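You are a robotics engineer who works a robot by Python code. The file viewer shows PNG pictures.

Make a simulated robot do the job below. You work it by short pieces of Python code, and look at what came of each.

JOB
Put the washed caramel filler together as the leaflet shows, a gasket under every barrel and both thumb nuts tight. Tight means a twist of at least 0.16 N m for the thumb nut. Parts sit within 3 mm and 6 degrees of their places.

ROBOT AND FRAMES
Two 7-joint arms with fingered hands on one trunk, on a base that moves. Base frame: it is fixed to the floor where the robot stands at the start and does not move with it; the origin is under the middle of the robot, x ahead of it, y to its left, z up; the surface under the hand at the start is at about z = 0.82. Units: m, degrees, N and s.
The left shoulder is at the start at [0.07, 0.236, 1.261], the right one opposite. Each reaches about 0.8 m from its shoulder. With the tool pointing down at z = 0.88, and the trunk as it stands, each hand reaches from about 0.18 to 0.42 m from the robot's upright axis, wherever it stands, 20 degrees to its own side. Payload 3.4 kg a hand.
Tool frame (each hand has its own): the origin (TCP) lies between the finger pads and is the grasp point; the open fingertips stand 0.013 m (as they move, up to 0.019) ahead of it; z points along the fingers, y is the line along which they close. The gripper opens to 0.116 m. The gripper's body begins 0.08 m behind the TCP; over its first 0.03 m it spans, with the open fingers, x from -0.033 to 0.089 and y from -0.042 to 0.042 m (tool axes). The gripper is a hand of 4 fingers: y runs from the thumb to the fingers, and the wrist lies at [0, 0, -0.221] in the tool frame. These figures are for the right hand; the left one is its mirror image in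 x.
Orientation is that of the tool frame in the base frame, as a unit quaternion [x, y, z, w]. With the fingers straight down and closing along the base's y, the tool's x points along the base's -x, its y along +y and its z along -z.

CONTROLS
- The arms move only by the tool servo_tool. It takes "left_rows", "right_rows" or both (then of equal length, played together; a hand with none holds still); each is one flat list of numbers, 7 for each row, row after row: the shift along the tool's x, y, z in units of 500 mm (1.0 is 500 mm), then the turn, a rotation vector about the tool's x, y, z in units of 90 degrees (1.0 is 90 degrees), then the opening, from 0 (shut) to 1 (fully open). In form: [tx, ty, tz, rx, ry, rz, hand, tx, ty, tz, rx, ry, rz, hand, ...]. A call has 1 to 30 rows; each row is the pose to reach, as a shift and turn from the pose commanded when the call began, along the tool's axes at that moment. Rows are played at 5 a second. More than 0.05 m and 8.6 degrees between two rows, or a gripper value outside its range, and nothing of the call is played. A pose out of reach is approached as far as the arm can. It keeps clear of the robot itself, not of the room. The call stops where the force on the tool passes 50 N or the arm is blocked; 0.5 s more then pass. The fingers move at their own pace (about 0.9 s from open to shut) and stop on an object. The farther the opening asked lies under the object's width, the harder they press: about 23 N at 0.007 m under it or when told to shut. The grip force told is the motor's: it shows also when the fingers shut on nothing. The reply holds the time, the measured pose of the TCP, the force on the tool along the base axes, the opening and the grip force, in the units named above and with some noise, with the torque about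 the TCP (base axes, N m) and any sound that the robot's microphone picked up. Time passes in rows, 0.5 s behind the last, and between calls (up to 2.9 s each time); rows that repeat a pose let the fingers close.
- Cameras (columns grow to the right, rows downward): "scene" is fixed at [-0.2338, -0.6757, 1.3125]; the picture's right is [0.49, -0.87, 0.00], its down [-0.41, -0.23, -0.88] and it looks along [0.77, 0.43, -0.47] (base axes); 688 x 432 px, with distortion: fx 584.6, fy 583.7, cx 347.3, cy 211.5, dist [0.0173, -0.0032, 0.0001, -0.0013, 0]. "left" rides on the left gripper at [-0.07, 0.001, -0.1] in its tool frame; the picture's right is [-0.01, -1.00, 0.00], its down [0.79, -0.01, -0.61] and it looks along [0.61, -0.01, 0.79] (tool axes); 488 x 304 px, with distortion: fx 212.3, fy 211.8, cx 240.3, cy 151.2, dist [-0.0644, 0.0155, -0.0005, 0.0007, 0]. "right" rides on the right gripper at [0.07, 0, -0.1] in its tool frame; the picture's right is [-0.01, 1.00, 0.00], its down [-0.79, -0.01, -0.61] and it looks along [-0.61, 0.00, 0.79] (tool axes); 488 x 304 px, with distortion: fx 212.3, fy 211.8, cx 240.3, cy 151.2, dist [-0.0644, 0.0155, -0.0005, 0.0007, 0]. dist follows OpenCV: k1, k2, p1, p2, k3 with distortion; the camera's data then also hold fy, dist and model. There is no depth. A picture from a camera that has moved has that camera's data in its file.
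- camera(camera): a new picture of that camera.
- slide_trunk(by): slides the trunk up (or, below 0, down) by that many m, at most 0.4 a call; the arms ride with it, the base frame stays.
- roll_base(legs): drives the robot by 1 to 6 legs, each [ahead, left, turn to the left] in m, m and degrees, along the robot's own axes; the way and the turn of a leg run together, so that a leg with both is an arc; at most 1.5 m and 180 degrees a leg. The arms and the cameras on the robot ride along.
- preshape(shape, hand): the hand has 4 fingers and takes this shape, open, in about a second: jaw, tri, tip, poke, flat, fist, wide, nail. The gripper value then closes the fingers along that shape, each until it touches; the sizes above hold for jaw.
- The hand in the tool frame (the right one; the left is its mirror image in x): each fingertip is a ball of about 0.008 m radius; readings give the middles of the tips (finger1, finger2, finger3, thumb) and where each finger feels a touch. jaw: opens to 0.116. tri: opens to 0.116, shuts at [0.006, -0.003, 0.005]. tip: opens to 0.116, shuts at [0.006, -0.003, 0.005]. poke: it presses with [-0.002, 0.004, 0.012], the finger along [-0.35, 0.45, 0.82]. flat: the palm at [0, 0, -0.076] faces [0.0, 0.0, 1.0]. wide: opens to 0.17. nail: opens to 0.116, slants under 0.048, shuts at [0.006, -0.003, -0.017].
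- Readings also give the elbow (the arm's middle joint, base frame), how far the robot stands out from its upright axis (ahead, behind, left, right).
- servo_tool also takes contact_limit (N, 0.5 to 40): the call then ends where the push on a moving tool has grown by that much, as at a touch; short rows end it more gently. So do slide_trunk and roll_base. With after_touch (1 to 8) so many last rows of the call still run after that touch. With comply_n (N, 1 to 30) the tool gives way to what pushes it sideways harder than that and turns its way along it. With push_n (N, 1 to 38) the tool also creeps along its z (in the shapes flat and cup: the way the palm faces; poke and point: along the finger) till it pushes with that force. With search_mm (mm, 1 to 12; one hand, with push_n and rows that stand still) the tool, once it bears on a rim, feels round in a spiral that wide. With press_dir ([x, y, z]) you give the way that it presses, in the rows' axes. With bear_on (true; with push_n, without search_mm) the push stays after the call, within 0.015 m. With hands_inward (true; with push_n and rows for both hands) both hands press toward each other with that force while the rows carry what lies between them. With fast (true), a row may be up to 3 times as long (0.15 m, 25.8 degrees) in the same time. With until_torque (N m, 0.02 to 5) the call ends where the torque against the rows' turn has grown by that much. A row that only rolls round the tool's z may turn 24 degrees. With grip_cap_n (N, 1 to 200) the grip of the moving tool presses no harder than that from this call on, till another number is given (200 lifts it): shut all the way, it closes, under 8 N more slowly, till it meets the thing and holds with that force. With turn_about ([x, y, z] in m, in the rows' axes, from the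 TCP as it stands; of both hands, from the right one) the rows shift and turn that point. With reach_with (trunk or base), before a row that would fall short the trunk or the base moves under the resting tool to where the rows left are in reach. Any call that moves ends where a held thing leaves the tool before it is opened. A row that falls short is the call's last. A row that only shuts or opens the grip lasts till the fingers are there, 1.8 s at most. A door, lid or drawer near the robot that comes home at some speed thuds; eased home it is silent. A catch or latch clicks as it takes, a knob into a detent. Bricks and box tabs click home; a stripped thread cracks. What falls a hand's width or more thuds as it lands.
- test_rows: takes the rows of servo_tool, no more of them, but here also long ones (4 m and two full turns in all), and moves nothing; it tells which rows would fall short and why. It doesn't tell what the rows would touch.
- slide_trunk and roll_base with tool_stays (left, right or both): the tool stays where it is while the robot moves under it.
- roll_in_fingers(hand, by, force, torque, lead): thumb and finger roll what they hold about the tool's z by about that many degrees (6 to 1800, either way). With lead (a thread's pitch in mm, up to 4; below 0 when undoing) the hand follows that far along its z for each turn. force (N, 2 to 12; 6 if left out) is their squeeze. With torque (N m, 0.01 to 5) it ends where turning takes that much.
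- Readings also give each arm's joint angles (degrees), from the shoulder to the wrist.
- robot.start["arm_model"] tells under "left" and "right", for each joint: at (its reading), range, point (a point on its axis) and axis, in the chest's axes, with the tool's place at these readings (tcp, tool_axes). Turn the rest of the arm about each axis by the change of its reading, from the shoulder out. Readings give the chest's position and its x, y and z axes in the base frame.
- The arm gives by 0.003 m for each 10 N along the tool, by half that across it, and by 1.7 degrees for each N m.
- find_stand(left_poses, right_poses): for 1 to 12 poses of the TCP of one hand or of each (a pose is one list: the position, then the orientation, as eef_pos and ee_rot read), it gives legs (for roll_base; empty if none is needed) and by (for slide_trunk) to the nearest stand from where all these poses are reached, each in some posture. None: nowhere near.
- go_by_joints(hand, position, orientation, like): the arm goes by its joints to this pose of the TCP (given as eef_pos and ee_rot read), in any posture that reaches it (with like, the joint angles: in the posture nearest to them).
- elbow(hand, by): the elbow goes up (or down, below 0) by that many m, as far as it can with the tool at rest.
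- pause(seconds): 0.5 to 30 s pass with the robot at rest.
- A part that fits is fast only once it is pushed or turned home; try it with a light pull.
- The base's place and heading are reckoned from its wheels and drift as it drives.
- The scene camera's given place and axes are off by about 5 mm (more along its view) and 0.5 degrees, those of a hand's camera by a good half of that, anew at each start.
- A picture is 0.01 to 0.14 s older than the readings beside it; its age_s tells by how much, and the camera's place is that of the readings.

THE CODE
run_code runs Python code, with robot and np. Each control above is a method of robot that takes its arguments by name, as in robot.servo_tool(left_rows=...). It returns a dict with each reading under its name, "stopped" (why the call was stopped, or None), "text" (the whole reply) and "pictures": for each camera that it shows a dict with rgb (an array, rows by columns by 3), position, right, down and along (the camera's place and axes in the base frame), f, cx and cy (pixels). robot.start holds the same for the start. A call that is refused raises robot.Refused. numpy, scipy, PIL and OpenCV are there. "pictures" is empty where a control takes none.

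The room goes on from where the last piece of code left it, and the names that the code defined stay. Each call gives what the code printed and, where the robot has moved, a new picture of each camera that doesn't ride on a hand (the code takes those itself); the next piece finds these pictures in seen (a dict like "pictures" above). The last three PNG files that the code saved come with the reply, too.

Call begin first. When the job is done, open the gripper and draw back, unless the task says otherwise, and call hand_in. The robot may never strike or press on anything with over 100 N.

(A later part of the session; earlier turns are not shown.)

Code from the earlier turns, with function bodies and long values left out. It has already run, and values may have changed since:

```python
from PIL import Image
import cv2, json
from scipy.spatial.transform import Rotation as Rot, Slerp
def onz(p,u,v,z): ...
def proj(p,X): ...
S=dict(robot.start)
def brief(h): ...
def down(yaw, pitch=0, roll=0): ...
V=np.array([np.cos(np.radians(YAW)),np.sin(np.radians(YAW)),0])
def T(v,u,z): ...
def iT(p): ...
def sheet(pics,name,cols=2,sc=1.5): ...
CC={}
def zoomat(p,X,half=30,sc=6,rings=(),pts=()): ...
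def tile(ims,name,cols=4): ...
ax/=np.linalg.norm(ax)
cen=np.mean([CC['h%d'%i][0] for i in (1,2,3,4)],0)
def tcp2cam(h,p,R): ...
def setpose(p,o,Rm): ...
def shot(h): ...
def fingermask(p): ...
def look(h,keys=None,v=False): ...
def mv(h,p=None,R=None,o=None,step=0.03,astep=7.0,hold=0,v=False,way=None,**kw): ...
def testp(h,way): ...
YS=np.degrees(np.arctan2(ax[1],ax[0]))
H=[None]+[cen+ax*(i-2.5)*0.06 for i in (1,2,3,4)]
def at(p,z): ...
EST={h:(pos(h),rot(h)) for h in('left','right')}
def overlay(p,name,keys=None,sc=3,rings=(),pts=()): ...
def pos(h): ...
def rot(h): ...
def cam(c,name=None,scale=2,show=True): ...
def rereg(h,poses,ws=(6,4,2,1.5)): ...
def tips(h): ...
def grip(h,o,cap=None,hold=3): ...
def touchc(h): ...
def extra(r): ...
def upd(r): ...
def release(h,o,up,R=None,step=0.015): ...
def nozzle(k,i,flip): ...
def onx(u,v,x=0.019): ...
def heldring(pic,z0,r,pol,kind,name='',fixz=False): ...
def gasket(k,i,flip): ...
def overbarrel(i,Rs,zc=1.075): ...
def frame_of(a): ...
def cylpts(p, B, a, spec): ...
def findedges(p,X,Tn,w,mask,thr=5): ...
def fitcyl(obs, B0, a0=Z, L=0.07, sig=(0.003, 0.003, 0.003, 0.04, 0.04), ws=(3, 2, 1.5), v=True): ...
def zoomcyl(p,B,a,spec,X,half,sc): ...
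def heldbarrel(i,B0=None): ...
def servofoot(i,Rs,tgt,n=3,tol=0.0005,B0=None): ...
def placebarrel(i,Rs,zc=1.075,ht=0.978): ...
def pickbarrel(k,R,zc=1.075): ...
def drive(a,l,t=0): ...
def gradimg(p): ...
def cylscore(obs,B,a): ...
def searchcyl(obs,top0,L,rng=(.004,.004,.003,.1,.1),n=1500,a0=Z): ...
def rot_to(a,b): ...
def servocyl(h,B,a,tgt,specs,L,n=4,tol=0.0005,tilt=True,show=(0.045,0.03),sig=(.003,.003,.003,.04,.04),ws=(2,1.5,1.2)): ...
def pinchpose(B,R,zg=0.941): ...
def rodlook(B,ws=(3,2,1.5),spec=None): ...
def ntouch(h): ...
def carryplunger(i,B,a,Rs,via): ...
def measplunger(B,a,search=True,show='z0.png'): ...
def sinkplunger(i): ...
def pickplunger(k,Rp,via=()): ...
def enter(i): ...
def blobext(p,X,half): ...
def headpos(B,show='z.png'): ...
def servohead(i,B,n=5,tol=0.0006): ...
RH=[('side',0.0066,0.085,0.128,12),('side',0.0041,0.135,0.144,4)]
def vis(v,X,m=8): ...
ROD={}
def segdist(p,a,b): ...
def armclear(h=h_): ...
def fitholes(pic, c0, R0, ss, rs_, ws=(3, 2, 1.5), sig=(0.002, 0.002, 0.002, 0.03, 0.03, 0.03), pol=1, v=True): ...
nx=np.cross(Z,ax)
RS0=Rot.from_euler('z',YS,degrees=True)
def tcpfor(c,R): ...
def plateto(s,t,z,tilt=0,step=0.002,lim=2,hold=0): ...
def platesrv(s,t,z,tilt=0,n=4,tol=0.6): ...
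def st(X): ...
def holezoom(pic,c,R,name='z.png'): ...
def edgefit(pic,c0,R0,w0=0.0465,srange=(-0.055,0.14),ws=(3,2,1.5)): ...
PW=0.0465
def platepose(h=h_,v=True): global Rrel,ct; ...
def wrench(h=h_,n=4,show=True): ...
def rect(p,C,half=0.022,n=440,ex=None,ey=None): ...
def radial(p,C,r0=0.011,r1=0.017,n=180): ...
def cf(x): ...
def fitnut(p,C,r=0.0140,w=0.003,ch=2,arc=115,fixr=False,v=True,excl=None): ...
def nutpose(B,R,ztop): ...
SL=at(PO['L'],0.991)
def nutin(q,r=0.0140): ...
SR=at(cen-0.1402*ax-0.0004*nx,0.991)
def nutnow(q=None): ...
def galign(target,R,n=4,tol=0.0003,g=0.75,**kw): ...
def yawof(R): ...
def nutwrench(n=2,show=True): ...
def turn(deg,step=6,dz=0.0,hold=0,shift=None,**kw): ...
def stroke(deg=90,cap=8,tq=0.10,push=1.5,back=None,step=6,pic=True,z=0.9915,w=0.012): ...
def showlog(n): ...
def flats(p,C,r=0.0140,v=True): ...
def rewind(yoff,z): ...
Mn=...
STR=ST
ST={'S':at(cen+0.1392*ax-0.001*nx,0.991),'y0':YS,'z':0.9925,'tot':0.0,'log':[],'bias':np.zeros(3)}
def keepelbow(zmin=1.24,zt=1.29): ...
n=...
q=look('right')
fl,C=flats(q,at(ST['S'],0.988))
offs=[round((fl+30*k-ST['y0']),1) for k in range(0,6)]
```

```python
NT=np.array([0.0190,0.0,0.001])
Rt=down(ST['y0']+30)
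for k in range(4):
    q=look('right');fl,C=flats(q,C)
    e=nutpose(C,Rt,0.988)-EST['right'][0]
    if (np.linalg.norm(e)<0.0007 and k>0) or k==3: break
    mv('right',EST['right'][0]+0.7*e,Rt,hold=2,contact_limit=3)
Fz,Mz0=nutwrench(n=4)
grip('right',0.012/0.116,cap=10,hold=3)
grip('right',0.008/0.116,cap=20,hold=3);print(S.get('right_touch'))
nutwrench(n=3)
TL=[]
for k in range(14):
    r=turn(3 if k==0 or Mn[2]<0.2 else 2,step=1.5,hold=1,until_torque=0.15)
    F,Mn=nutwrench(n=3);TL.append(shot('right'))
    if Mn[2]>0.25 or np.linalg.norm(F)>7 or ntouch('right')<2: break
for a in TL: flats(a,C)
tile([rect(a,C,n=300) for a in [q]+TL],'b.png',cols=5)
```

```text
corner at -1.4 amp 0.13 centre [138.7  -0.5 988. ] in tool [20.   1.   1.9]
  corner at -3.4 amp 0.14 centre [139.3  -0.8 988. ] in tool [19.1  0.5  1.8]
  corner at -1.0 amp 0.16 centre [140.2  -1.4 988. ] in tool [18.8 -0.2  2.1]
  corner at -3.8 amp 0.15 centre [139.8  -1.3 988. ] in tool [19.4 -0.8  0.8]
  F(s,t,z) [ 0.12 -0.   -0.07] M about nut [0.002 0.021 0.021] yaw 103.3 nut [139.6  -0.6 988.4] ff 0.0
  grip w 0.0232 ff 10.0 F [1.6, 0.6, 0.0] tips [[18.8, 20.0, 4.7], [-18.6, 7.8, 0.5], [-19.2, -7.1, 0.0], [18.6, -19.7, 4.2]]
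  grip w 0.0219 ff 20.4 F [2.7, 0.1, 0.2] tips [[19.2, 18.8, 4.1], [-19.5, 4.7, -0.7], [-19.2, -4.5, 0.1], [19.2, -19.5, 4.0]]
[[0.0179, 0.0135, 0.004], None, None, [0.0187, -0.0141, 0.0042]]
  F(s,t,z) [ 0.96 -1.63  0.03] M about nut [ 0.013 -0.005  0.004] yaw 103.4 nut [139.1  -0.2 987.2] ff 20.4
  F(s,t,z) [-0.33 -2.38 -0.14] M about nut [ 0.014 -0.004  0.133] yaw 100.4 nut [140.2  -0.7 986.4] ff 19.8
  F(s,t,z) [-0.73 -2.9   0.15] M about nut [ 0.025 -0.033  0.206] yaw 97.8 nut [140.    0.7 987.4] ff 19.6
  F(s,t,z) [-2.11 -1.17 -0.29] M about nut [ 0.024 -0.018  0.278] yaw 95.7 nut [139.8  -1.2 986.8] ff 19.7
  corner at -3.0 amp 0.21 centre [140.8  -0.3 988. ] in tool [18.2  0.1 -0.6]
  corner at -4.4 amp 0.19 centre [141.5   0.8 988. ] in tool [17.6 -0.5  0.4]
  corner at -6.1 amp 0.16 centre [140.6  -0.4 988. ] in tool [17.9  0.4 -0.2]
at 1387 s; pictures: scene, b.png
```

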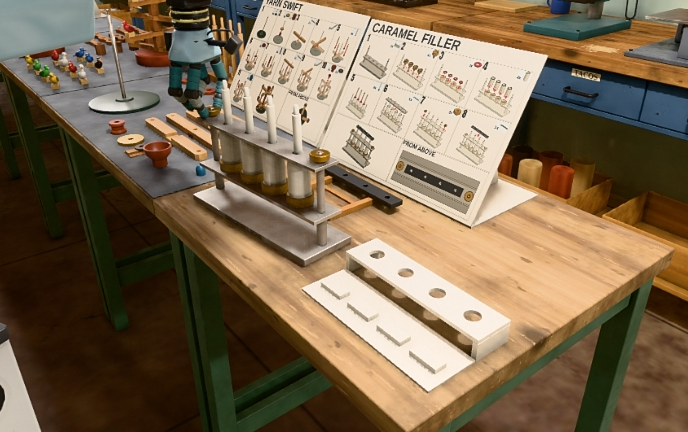

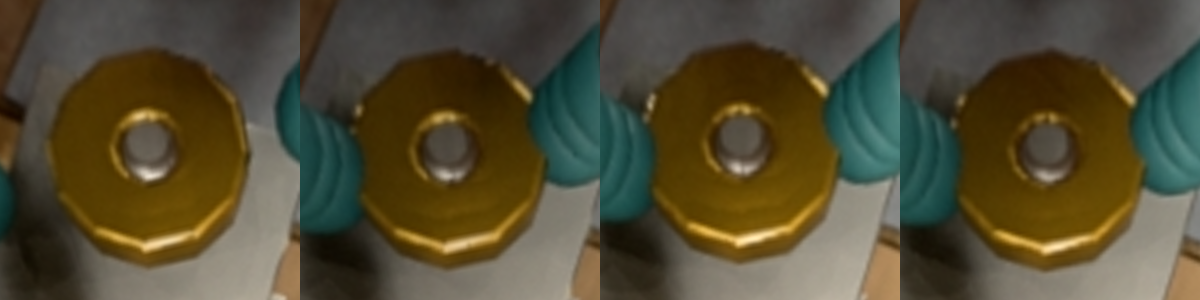

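```python
F,Mn=nutwrench(n=6);print(S.get('right_touch'))
mv('right',o=0.040/0.116,hold=3)
nutwrench(n=3)
qb=look('right');flL,CL=flats(qb,at(ST['S'],0.988))
p0,R0=EST['right'];mv('right',at(p0,1.11),R0,step=0.015,hold=1,contact_limit=5,v=True)
qc=look('right',v=True)
tile([zoomat(a,CL,half=40,sc=5) for a in (qb,qc)],'b.png')
ps=cam('scene',show=False);tile([zoomat(ps,SL,half=20,sc=12),zoomat(ps,SR,half=20,sc=12)],'a.png')
```

```text
F(s,t,z) [-2.02 -1.07  0.02] M about nut [ 0.015 -0.007  0.294] yaw 95.7 nut [139.8  -1.1 986.9] ff 19.4
[[0.0179, 0.0144, 0.0037], None, None, [0.019, -0.0149, 0.0043]]
  F(s,t,z) [ 0.04 -0.06  0.09] M about nut [-0.004  0.015  0.002] yaw 95.2 nut [138.8   0.3 988. ] ff 0.0
  corner at 0.3 amp 0.15 centre [138.9  -0.6 988. ] in tool [19.5 -0.8  1.1]
right t 1398.7 p [0.5043 0.018  1.1095] yaw 95.2 z [ 0.0027  0.0029 -1.    ] F [0.3, -0.4, -0.4] M [0.04, 0.04, 0.03] w 0.0411 ff 0.1 stop None
   elbow [0.4248, -0.2784, 1.3509] joints [93.9, 10.3, -94.8, 90.8, 93.6, -85.5, -105.0]
  no landmarks
at 1399 s; pictures: scene, b.png, a.png
```

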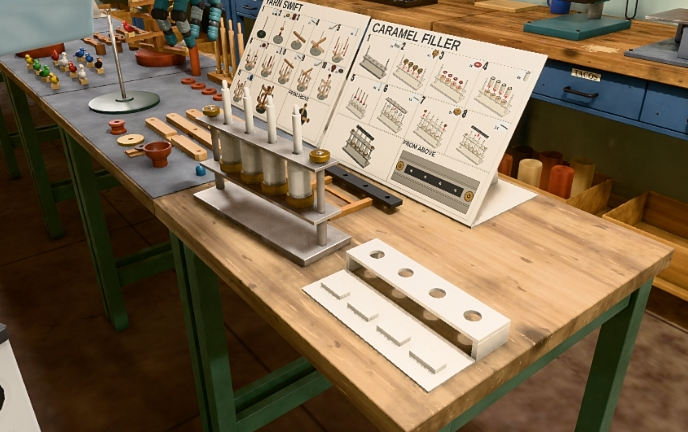

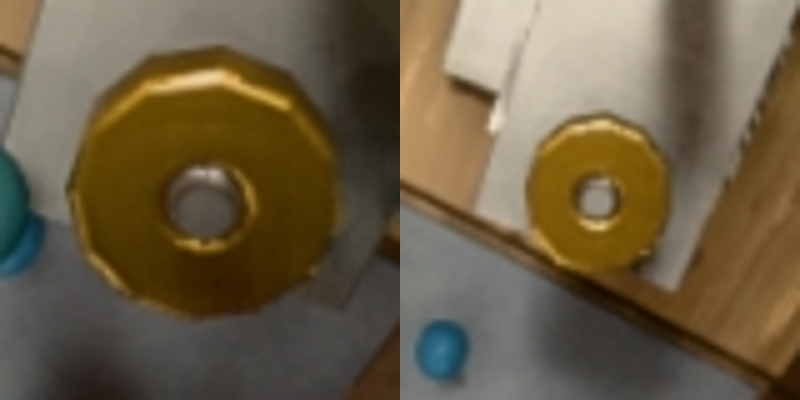

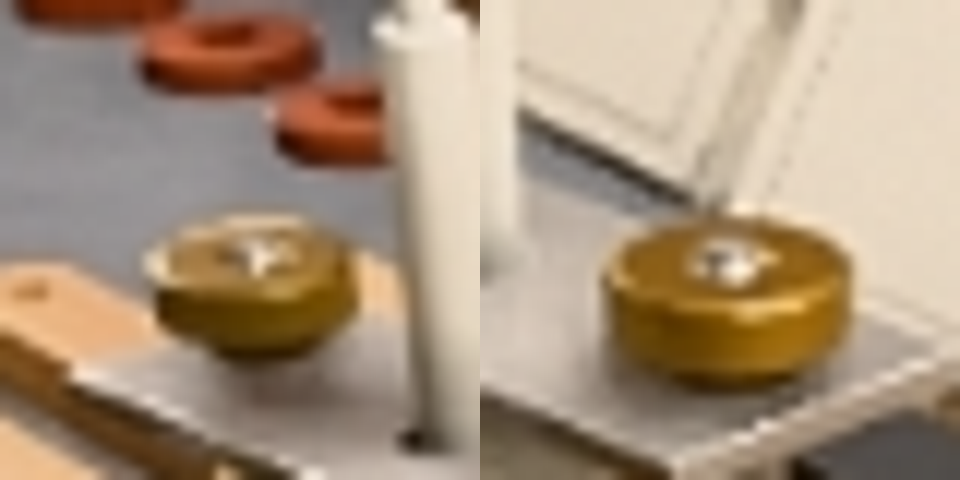

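```python
pss=[cam('scene',show=False) for k in range(6)]
pa=dict(pss[0]);pa['rgb']=np.mean([p['rgb'].astype(float) for p in pss],0).astype(np.uint8)
ims=[]
for Sx in (SL,SR):
    ims.append(zoomat(pa,at(Sx,0.985),half=18,sc=18))
    ims.append(zoomat(pa,at(Sx,0.985),half=18,sc=18,rings=[(at(Sx,0.9755),0.008),(at(Sx,0.9887),0.0138,(255,0,0))],pts=[at(Sx+s*0.02*ax+0.025*nx,0.9755) for s in (-1,1)]))
tile(ims,'a.png',cols=2)
```

```text
at 1399 s; pictures: a.png
```

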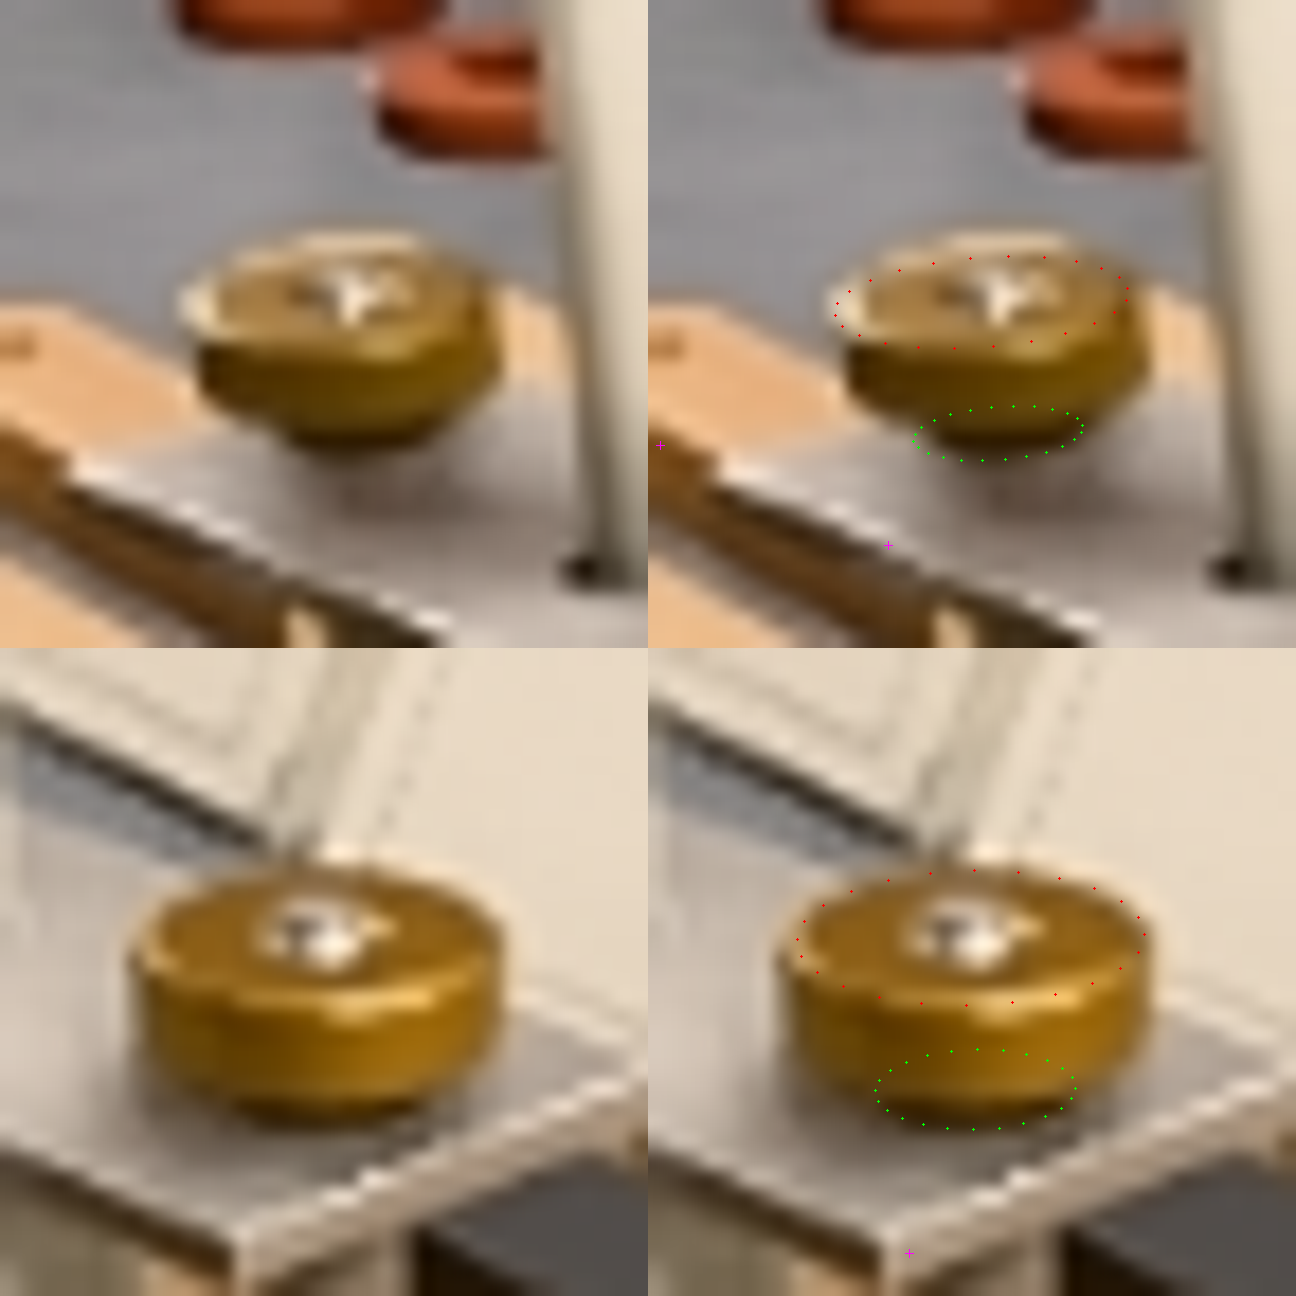

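```python
def nutrect(a,S0,gain=1.0):
    C,_=fitnut(a,at(S0,0.988),arc=110,v=False)
    d=a['position']-C;ey=np.array([d[0],d[1],0]);ang=np.degrees(np.arctan2(np.linalg.norm(ey),d[2]));ey/=np.linalg.norm(ey)
    im=rect(a,C,half=0.018,n=360,ex=np.cross(ey,[0,0,1.]),ey=ey)
    im=(255*np.clip(im/255*gain,0,1)**0.75).astype(np.uint8).copy()
    for k in range(-3,4): cv2.line(im,(120,180+10*k),(128 if k else 136,180+10*k),(0,255,0),1)
    print('angle %.1f'%ang,end=' ')
    return im
Rv=[STR['log'][-1][0],STR['log'][-1][1],STR['log'][-4][1],STR['log'][-8][1]]
Lv=[ST['log'][-1][0],ST['log'][-1][1],qb,ST['log'][-4][1]]
tile([nutrect(a,STR['S'],1.4) for a in Rv]+[nutrect(a,ST['S']) for a in Lv],'a.png',cols=4)
```

```text
angle 25.8 angle 25.9 angle 26.3 angle 26.2 angle 25.9 angle 26.7 angle 26.6 angle 26.0
at 1399 s; pictures: a.png
```

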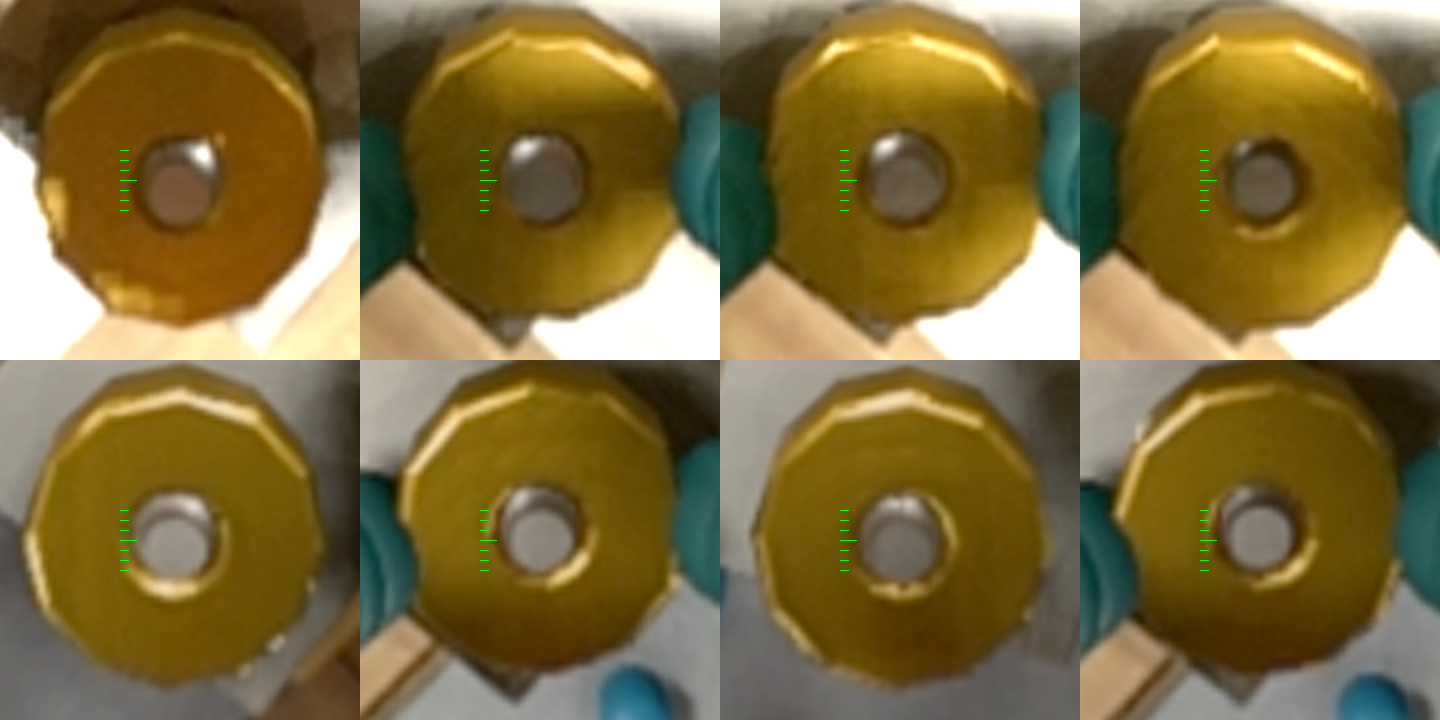

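```python
STL=ST;ST=STR
NT=np.array([0.0190,0.0,0.001])
Rt=down(ST['y0']+36.3)
mv('right',way=[(T(0.55,0.05,1.125),down(15),None),(nutpose(ST['S'],Rt,1.10),Rt,0.040/0.116)],step=0.025,astep=6,hold=2,v=True)
q=look('right',v=True)
mv('right',nutpose(ST['S'],Rt,1.01),Rt,step=0.02,hold=2,contact_limit=4)
q=look('right',v=True);fl,C=flats(q,at(ST['S'],0.988))
mv('right',nutpose(C,Rt,0.988),Rt,step=0.006,hold=2,contact_limit=3)
for k in range(4):
    q=look('right');fl,C=flats(q,C)
    e=nutpose(C,Rt,0.988)-EST['right'][0]
    if np.linalg.norm(e)<0.0007 or k==3: break
    mv('right',EST['right'][0]+0.7*e,Rt,hold=2,contact_limit=3)
brief('right');print(S['right_elbow'],S['right_joint angles'])
Image.fromarray(np.clip(rect(q,C,ex=q['R'].apply([0,1,0])).astype(float)*1.6,0,255).astype(np.uint8)).save('a.png')
```

```text
right t 1405.9 p [ 0.4318 -0.289   1.1001] yaw -70.5 z [ 0.0012  0.0016 -1.    ] F [-0.1, -0.9, 0.2] M [-0.01, -0.02, 0.01] w 0.0411 ff 0.1 stop None
   elbow [0.2326, -0.5181, 1.3398] joints [95.6, 78.2, -98.8, 132.9, 88.5, -86.7, 35.2]
  loc ['pb0', 'pb1', 'pb2', 'rk1'] d [-0.6  0.1 -0.7  0.4  0.3 -3.1] res 0.11
  loc ['pb0', 'pb1', 'pb2', 'rk1', 'rk2', 'rk3'] d [-0.   0.4 -0.2 -0.7  0.2 -2.4] res 0.13
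  corner at 5.9 amp 0.21 centre [-140.7   -0.5  988. ] in tool [17.7 -0.5 24.2]
  corner at 4.9 amp 0.22 centre [-140.5   -0.5  988. ] in tool [20.3  1.6  0.3]
  corner at 6.5 amp 0.22 centre [-140.3   -0.5  988. ] in tool [18.8  0.2  0.7]
right t 1412.5 p [ 0.4318 -0.2878  0.9889] yaw -70.5 z [ 0.0012  0.0016 -1.    ] F [-0.6, -0.2, -0.5] M [0.03, 0.01, 0.01] w 0.0411 ff 0.1 stop None
[0.2526, -0.5102, 1.3185] [84.4, 73.0, -109.9, 126.7, 72.9, -71.0, 37.4]
at 1412 s; pictures: scene, a.png
```

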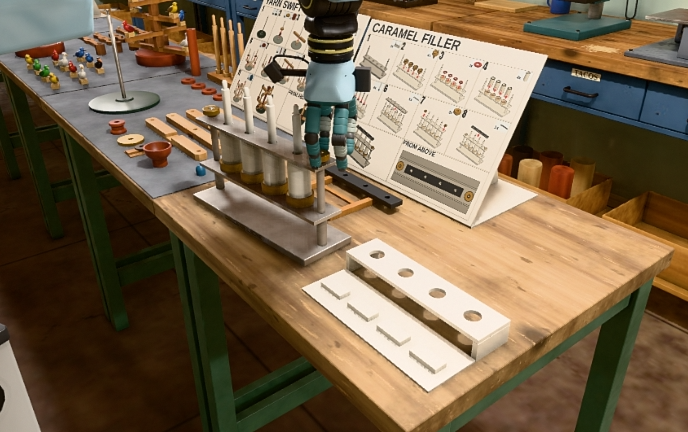

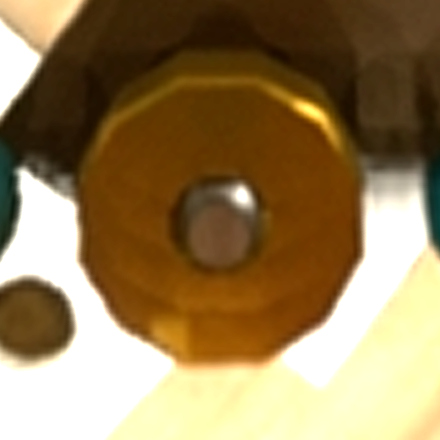

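```python
grip('right',0.012/0.116,cap=10,hold=3)
grip('right',0.008/0.116,cap=20,hold=3);print(S.get('right_touch'))
F,Mn=nutwrench(n=3)
TL=[]
for k in range(14):
    r=turn(3 if Mn[2]<0.17 else 2,step=1.5,hold=1,until_torque=0.15)
    F,Mn=nutwrench(n=3);TL.append(shot('right'))
    if Mn[2]>0.24 or np.linalg.norm(F)>7 or ntouch('right')<2: break
nutwrench(n=5)
mv('right',o=0.040/0.116,hold=3)
qb=look('right');flats(qb,C)
p0,R0=EST['right'];mv('right',at(p0,1.11),R0,step=0.015,hold=1,contact_limit=5,v=True)
tile([np.clip(rect(a,C,n=300).astype(float)*1.6,0,255).astype(np.uint8) for a in [q]+TL+[qb]],'b.png',cols=5)
```

```text
grip w 0.0232 ff 9.9 F [-1.5, -0.4, -0.2] tips [[18.4, 19.8, 4.0], [-18.5, 5.6, 0.0], [-19.3, -6.2, -0.8], [19.5, -20.1, 4.1]]
  grip w 0.0227 ff 20.2 F [-1.9, -0.5, 0.1] tips [[18.4, 19.8, 4.0], [-18.7, 5.2, -1.9], [-19.5, -6.3, -0.9], [18.3, -18.3, 4.2]]
[[0.0204, 0.0143, 0.0033], None, None, [0.0185, -0.0146, 0.0032]]
  F(s,t,z) [-0.44  1.73  0.09] M about nut [-0.024  0.009 -0.128] yaw -70.7 nut [-140.4   -0.5  987.6] ff 20.1
  F(s,t,z) [ 0.09  2.05 -0.02] M about nut [-0.025  0.009 -0.028] yaw -73.3 nut [-141.1    0.3  985.6] ff 20.0
  F(s,t,z) [-0.1   2.16 -0.03] M about nut [-0.016  0.025  0.05 ] yaw -76.1 nut [-140.6   -0.4  986.3] ff 20.1
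  F(s,t,z) [ 0.12 -0.4   0.03] M about nut [-0.045  0.015  0.128] yaw -79.2 nut [-140.9   -0.2  986.6] ff 20.2
  F(s,t,z) [0.06 1.67 0.09] M about nut [-0.002  0.031  0.135] yaw -81.9 nut [-138.5    0.   987.2] ff 20.4
  F(s,t,z) [ 0.6   0.35 -0.12] M about nut [-0.015  0.048  0.175] yaw -84.8 nut [-139.9   -0.   986.8] ff 19.1
  F(s,t,z) [ 1.17 -1.12  0.35] M about nut [-0.017  0.019  0.221] yaw -87.0 nut [-140.5    0.1  985.6] ff 20.3
  F(s,t,z) [ 0.88 -2.75  0.95] M about nut [0.029 0.    0.248] yaw -89.0 nut [-140.3    0.1  986.3] ff 19.4
  F(s,t,z) [ 0.94 -2.45  1.13] M about nut [0.011 0.014 0.272] yaw -89.0 nut [-140.4    0.1  986.2] ff 20.4
  corner at 5.0 amp 0.18 centre [-140.9   -0.4  988. ] in tool [18.5  1.2  0.2]
right t 1444.0 p [ 0.4248 -0.2881  1.1095] yaw -89.4 z [ 0.     -0.0028 -1.    ] F [-0.5, 0.2, -0.8] M [0.03, 0.01, 0.01] w 0.0401 ff 0.1 stop None
   elbow [0.229, -0.5223, 1.3344] joints [93.6, 79.2, -95.0, 134.3, 89.4, -88.6, 54.4]
at 1444 s; pictures: scene, b.png
```

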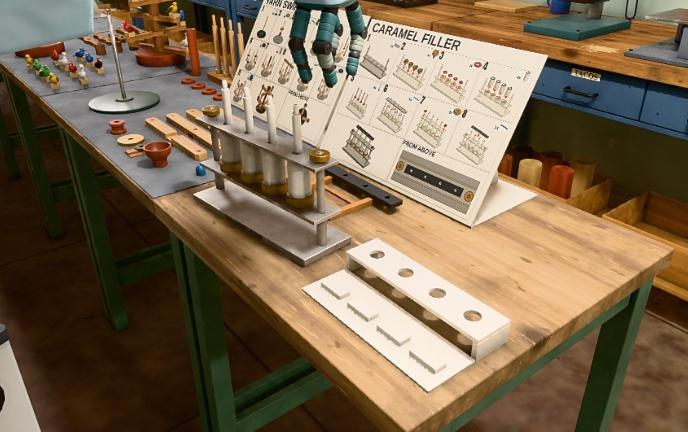

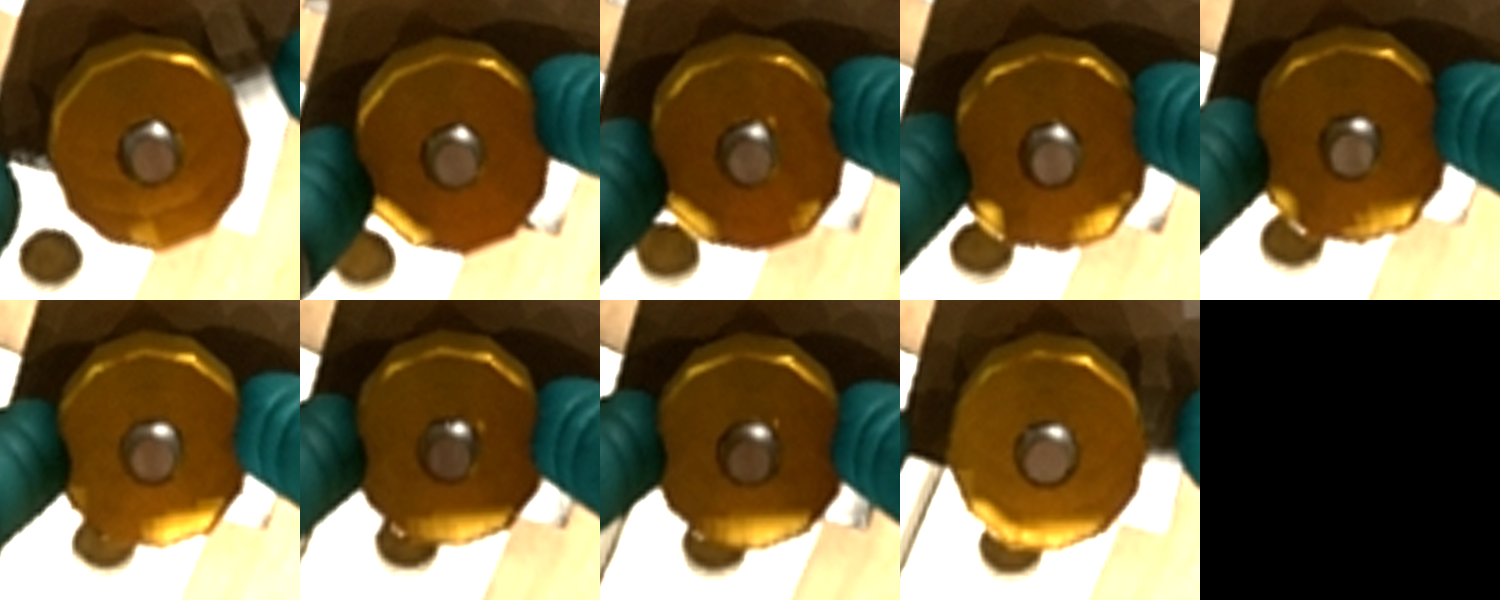

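```python
VP=[]
Rv_=down(YS-90)
mv('right',o=1.0,hold=1)
for s_,t_,z_ in [(-0.06,0.005,1.085),(0.0,0.005,1.085),(0.06,0.005,1.085),(0.06,-0.035,1.085),(0.0,-0.035,1.085),(-0.06,-0.035,1.085)]:
    mv('right',at(cen+s_*ax+t_*nx,z_),Rv_,step=0.025,hold=2,contact_limit=None) if False else mv('right',at(cen+s_*ax+t_*nx,z_),Rv_,step=0.025,hold=2)
    VP.append(look('right',v=True))
sheet(VP,'a.png',cols=2,sc=1.5);print(S['right_joint angles'])
```

```text
loc ['pb0', 'pb1', 'pb2', 'pb3', 'rk1', 'rk2', 'rk3', 'rk4'] d [ 0.4  0.4 -0.5  0.2  2.2 -1.7] res 0.14
  loc ['pb0', 'pb1', 'pb2', 'pb3', 'rk2', 'rk3'] d [ 0.5  0.6 -0.5 -0.6  1.  -1. ] res 0.17
  loc ['pb0', 'pb1', 'pb2', 'pb3', 'rk2'] d [ 0.7 -0.  -0.2  0.7  1.2 -1.5] res 0.19
  loc ['pb0', 'pb1', 'pb2', 'pb3', 'rk1'] d [ 1.1  0.3  0.  -0.3  1.9 -0.9] res 0.20
  loc ['pb0', 'pb1', 'pb2', 'pb3', 'rk2'] d [ 1.1  0.1 -1.   0.6  1.4 -0.9] res 0.12
  loc ['pb0', 'pb1', 'pb2', 'pb3', 'rk1', 'rk2', 'rk3'] d [ 1.3  0.1 -0.5  0.3  3.4 -0.7] res 0.19
[95.4, 55.3, -100.8, 120.7, 89.5, -82.9, -7.9]
at 1455 s; pictures: scene, a.png
```

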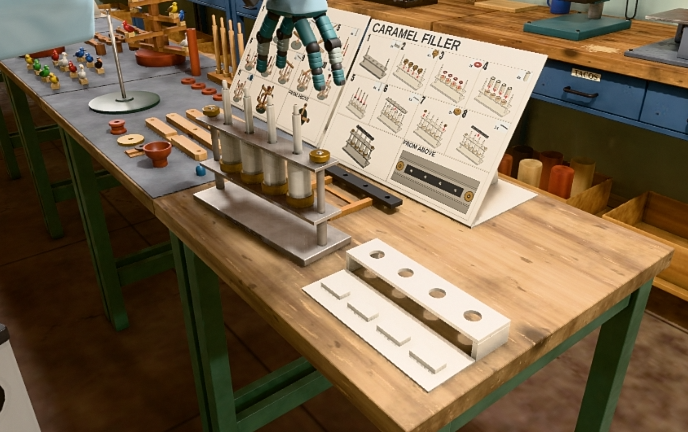

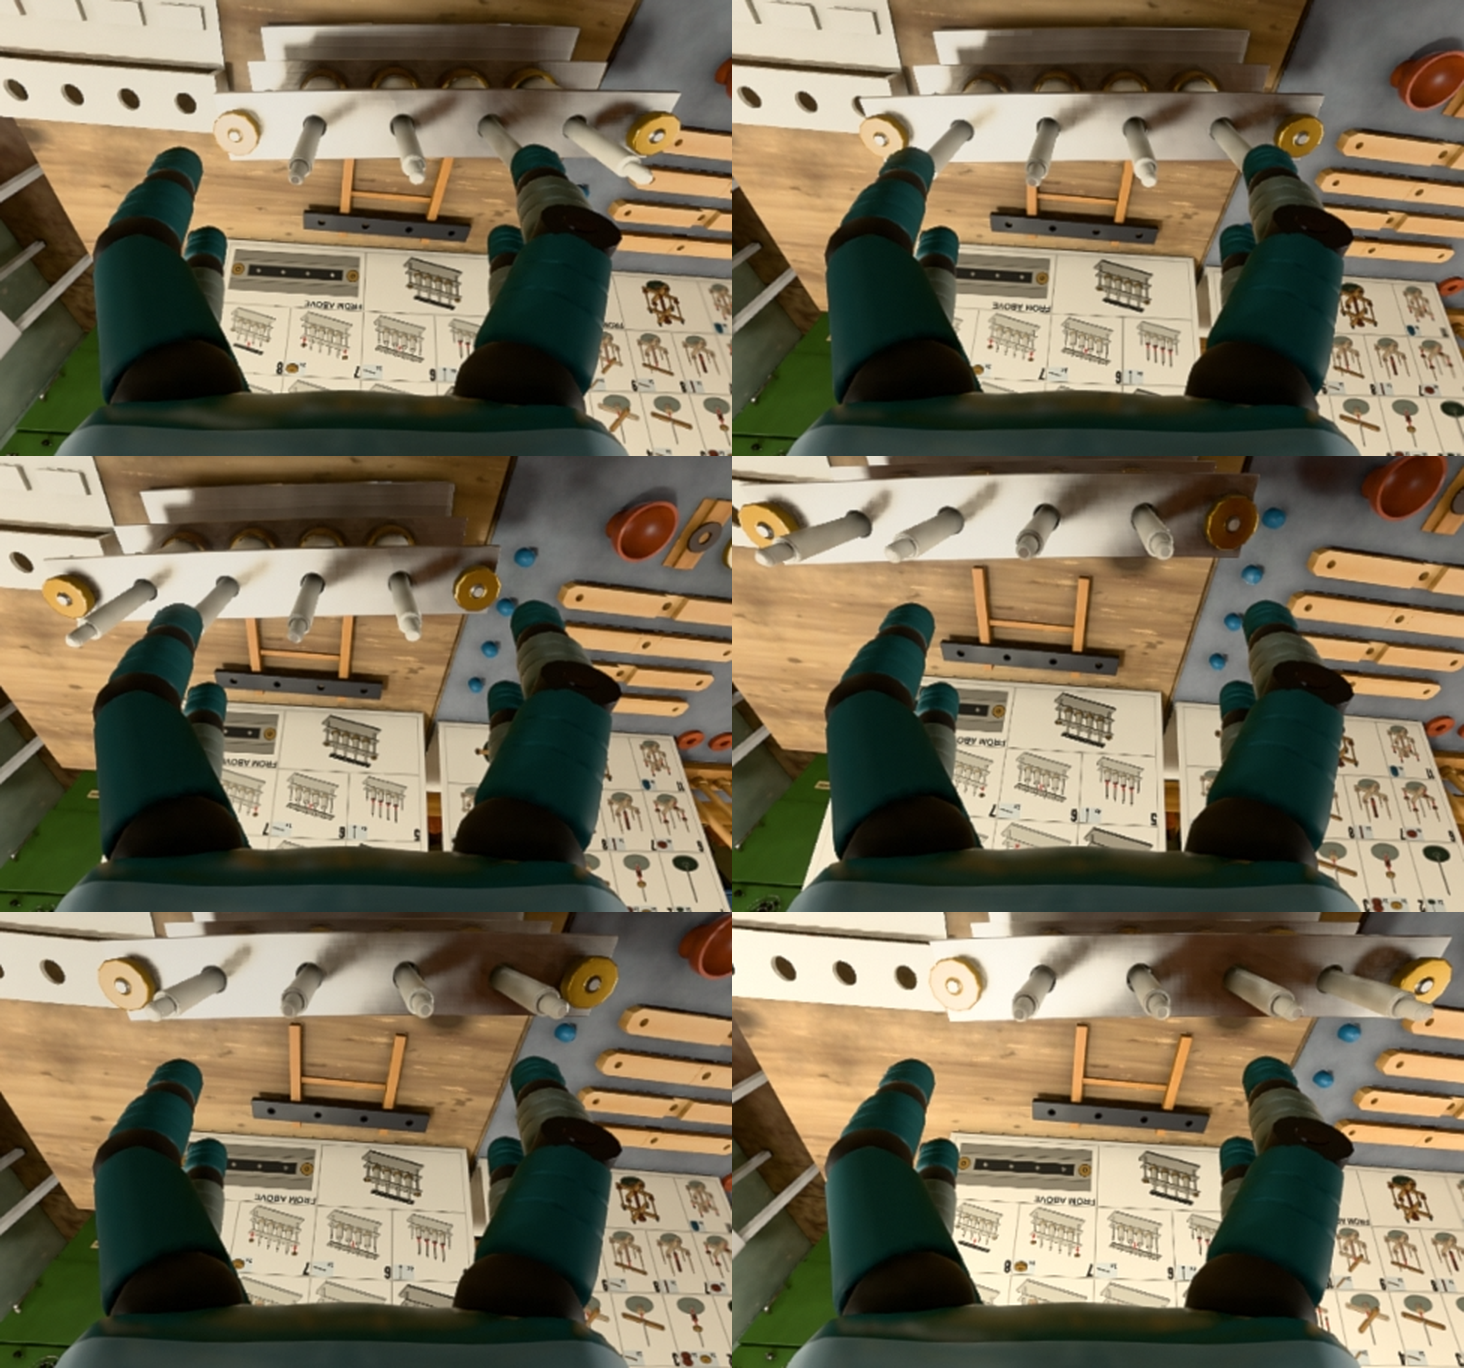

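```python
print(ROD)
PIN={};ims=[]
for i in (1,2,3,4):
    B0=at(H[i],0.9025)
    vs=[v for v in VP if vis(v,at(H[i],1.045),m=12) and not fingermask(v)[int(proj(v,at(H[i],1.045))[0][1]),int(proj(v,at(H[i],1.045))[0][0])]]
    B,a=fitcyl([(v,RH) for v in vs],B0,L=0.147,sig=(.003,.003,.0003,.02,.02),ws=(3,2,1.5))
    PIN[i]=(B,a);top=B+a*0.147
    print(i,'pin top',st(top),'hole',st(H[i]),'at plate',st(B+a*0.073),len(vs))
    ims+=[zoomcyl(v,B,a,RH,B+a*0.135,22,6) for v in (vs*3)[:5]]
tile(ims,'a.png',cols=5)
```

```text
{1: array([ 0.4401, -0.223 ,  1.031 ]), 2: array([ 0.4575, -0.1625,  1.031 ]), 3: array([ 0.4741, -0.1087,  1.031 ]), 4: array([ 0.4907, -0.051 ,  1.031 ])}
  cyl n [16] res [0.22] tilt deg vu [-0.2   0.43]
1 pin top [ -91.7   -3.1 1049.5] hole [-90.    0.  891.8] at plate [-92.3  -3.3 975.5] 1
  cyl n [14] res [0.24] tilt deg vu [-0.2   0.33]
2 pin top [ -30.6   -3.4 1049.5] hole [-30.   -0.  891.8] at plate [-31.1  -3.6 975.5] 1
  cyl n [12] res [0.31] tilt deg vu [-0.13 -0.09]
3 pin top [  30.7   -1.7 1049.5] hole [ 30.    0.  891.8] at plate [ 30.8  -1.8 975.5] 1
  cyl n [16] res [0.1] tilt deg vu [ 0.19 -0.09]
4 pin top [  89.9   -0.3 1049.5] hole [ 90.   -0.  891.8] at plate [ 90.   -0.  975.5] 1
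at 1455 s; pictures: a.png
```

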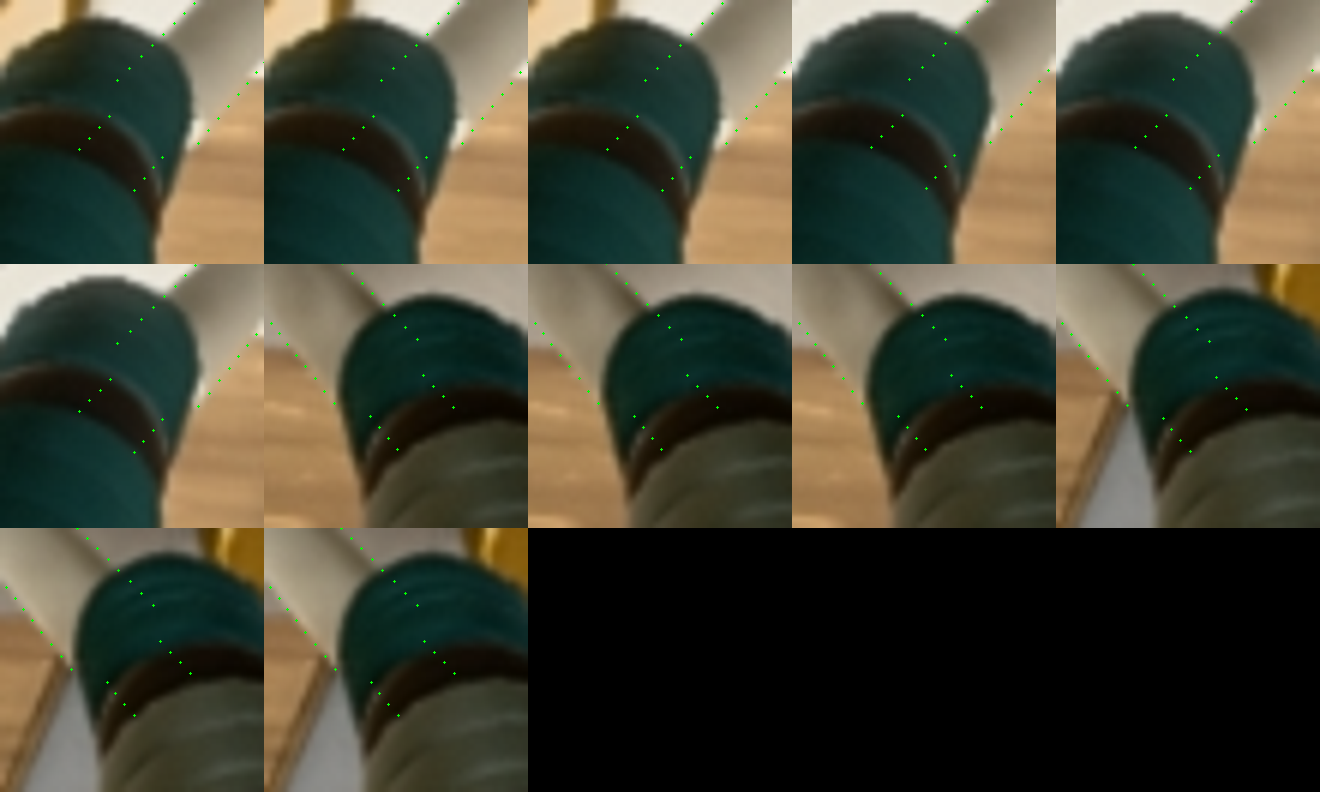

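```python
PIN={};ims=[]
for i in (1,2,3,4):
    B0=at(H[i],0.9025)
    vs=[v for v in VP if vis(v,at(H[i],1.045),m=12) and fingermask(v)[int(proj(v,at(H[i],1.045))[0][1]),int(proj(v,at(H[i],1.045))[0][0])]]
    B,a=fitcyl([(v,RH) for v in vs],B0,L=0.147,sig=(.003,.003,.0003,.02,.02),ws=(3,2,1.5))
    PIN[i]=(B,a);top=B+a*0.147
    print(i,'pin top',st(top),'at plate',st(B+a*0.073),len(vs))
    ims+=[zoomcyl(v,B,a,RH,B+a*0.135,22,6) for v in (vs*3)[:5]]
tile(ims,'a.png',cols=5)
```

```text
cyl n [30, 31, 32, 28, 27] res [1.03, 0.48, 0.57, 0.34, 0.56] tilt deg vu [-0.39  0.27]
1 pin top [ -90.2   -1.3 1049.5] at plate [-90.6  -1.8 975.5] 5
  cyl n [24, 28, 30, 26, 26] res [0.38, 0.6, 0.34, 0.53, 0.14] tilt deg vu [0.21 0.15]
2 pin top [ -28.5   -1.3 1049.5] at plate [-28.7  -1.  975.5] 5
  cyl n [28, 28, 29, 28, 28] res [0.49, 0.55, 0.55, 0.11, 0.1] tilt deg vu [0.02 0.04]
3 pin top [  30.7   -1.1 1049.5] at plate [ 30.6  -1.  975.5] 5
  cyl n [23, 27, 28, 29, 29] res [0.11, 0.6, 0.11, 0.09, 0.33] tilt deg vu [-0.02 -0.35]
4 pin top [  90.2   -0.6 1049.5] at plate [ 90.7  -0.6 975.5] 5
at 1455 s; pictures: a.png
```

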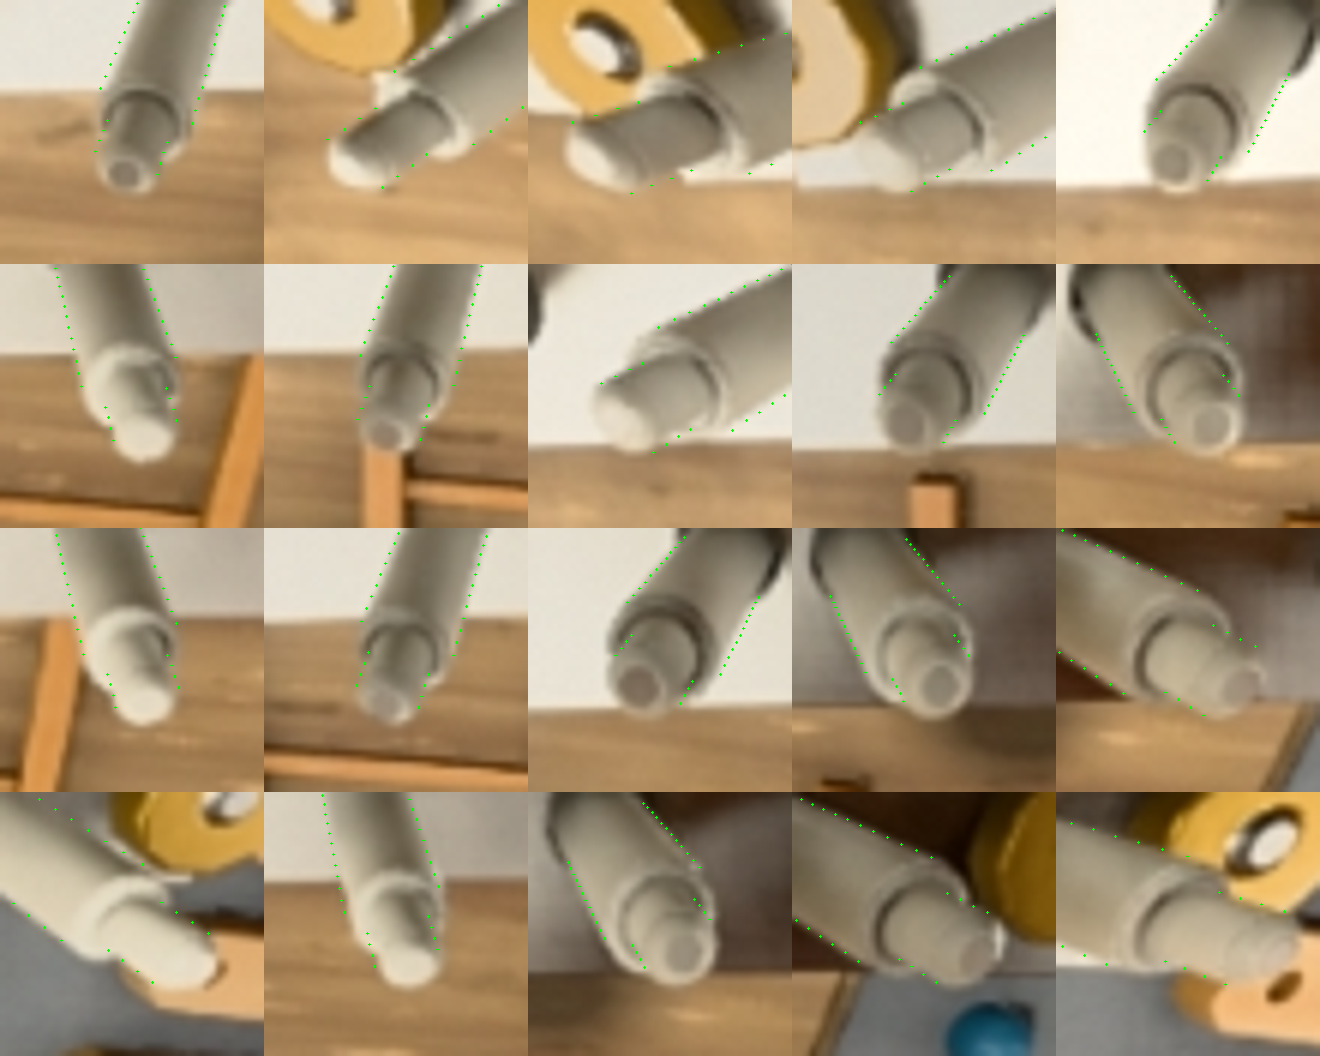

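```python
pbs=np.array([CC['pb%d'%k][0] for k in range(4)]);cb=pbs.mean(0);d=pbs[3]-pbs[0];YB=np.degrees(np.arctan2(d[1],d[0]));print(iT(cb),YB,[CC['pb%d'%k][1] for k in range(4)])
if YB<0: YB+=180
RB=down(YB)
testp('right',[(at(cb,1.10),RB),(at(cb,0.92),RB),(at(cb,0.842),RB)])
mv('right',way=[(T(0.56,0.02,1.11),down(20),0.45),(at(cb-0.03*V,1.09),RB,None),(at(cb-0.02*V,0.96),RB,None)],step=0.025,hold=2,v=True)
armclear()
qa=look('right',v=True);overlay(qa,'a.png',sc=2)
print(PW,RS0.as_euler('xyz',degrees=True))
```

```text
[0.6731 0.0407 0.8434] 67.3116578675757 [np.float64(0.004793900535408996), np.float64(0.004773043120038172), np.float64(0.004623299483558327), np.float64(0.004555109276220444)]
8 every row is in reach
right t 1459.4 p [ 0.6235 -0.2067  0.9604] yaw 67.1 z [ 0.0017  0.0011 -1.    ] F [-0.4, 1.0, 0.4] M [0.0, -0.01, 0.0] w 0.0514 ff 0.0 stop None
   elbow [0.3911, -0.3779, 1.2859] joints [80.0, 31.7, -103.1, 72.3, 87.1, -69.7, -115.0]
  forearm axis to rod tops [np.float64(0.203), np.float64(0.209), np.float64(0.223), np.float64(0.245)] elbow [ 0.5035 -0.2056  1.2859] wrist [0.6554 0.0392 1.1814]
  loc ['pb1', 'pb2', 'pb3'] d [ 1.3  1.1  0.9 -1.1  1.4  0.1] res 0.34
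0.0465 [ 0.      0.     73.3726]
at 1459 s; pictures: scene, a.png
```

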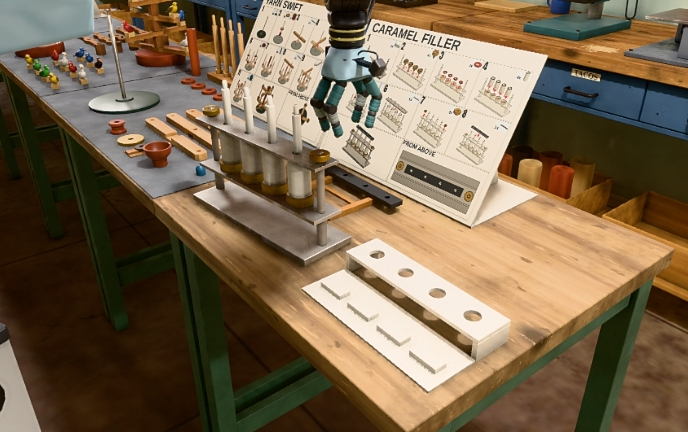

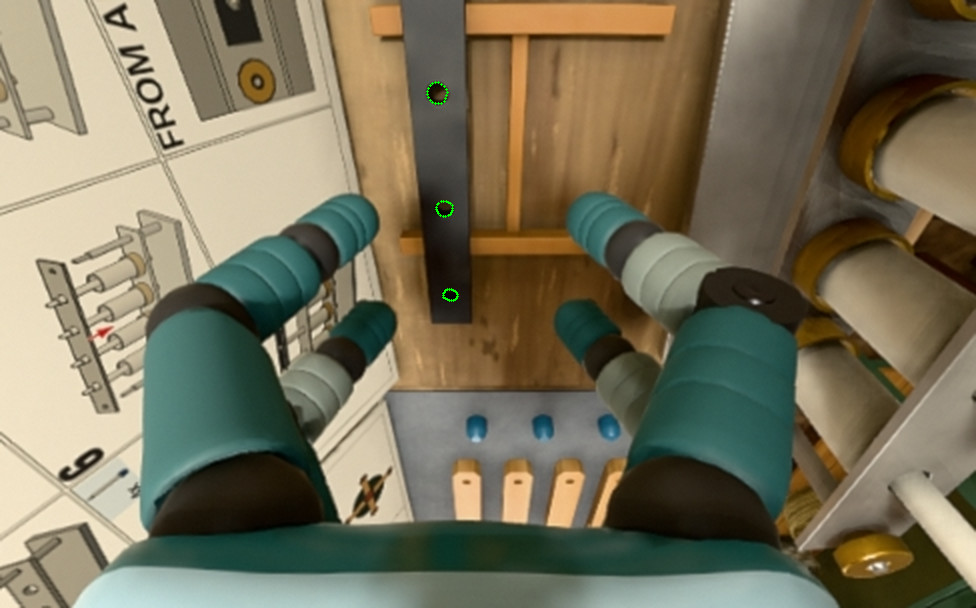

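```python
RB0=Rot.from_euler('z',YB,degrees=True)
c,Rb_,w,n_,res=edgefit(qa,cb,RB0,w0=0.028,srange=(-0.055,0.105));print(iT(c),Rb_.as_euler('xyz',degrees=True),w,n_,res)
for z in (0.826,0.833): print(z,[iT(onz(qa,x/2,y/2,z))[:2].round(4).tolist() for x,y in [(510,130),(524,130),(560,5),(560,35),(540,230),(540,252)]])
print('end',RB0.inv().apply(onz(qa,451/2,322/2,0.8434)-cb))
# thickness from the front views
ims=[zoomat(v,cb,half=30,sc=8,pts=[cb+RB0.apply([s,w/2,dz]) for s in (-0.02,0,0.02) for dz in (0,-0.010)]) for v in (VP[1],VP[4])]
ps=cam('scene',show=False);E=cb+RB0.apply([-0.11,0,0])
ims.append(zoomat(ps,E,half=20,sc=12,pts=[cb+RB0.apply([-0.115,y,dz]) for y in (-w/2,w/2) for dz in (0,-0.010)]))
tile(ims,'b.png')
```

```text
[0.6732 0.0407 0.8434] [ 0.      0.     67.3084] 0.027634862612691678 95 0.180122028079158
0.826 [[0.6361, 0.0339], [0.6285, 0.0341], [0.6135, -0.0232], [0.6125, -0.0108], [0.6164, 0.0952], [0.6155, 0.1111]]
0.833 [[0.6365, 0.032], [0.6291, 0.0322], [0.6145, -0.0234], [0.6136, -0.0114], [0.6174, 0.0915], [0.6165, 0.107]]
end [ 0.1137 -0.0002 -0.    ]
at 1459 s; pictures: b.png
```

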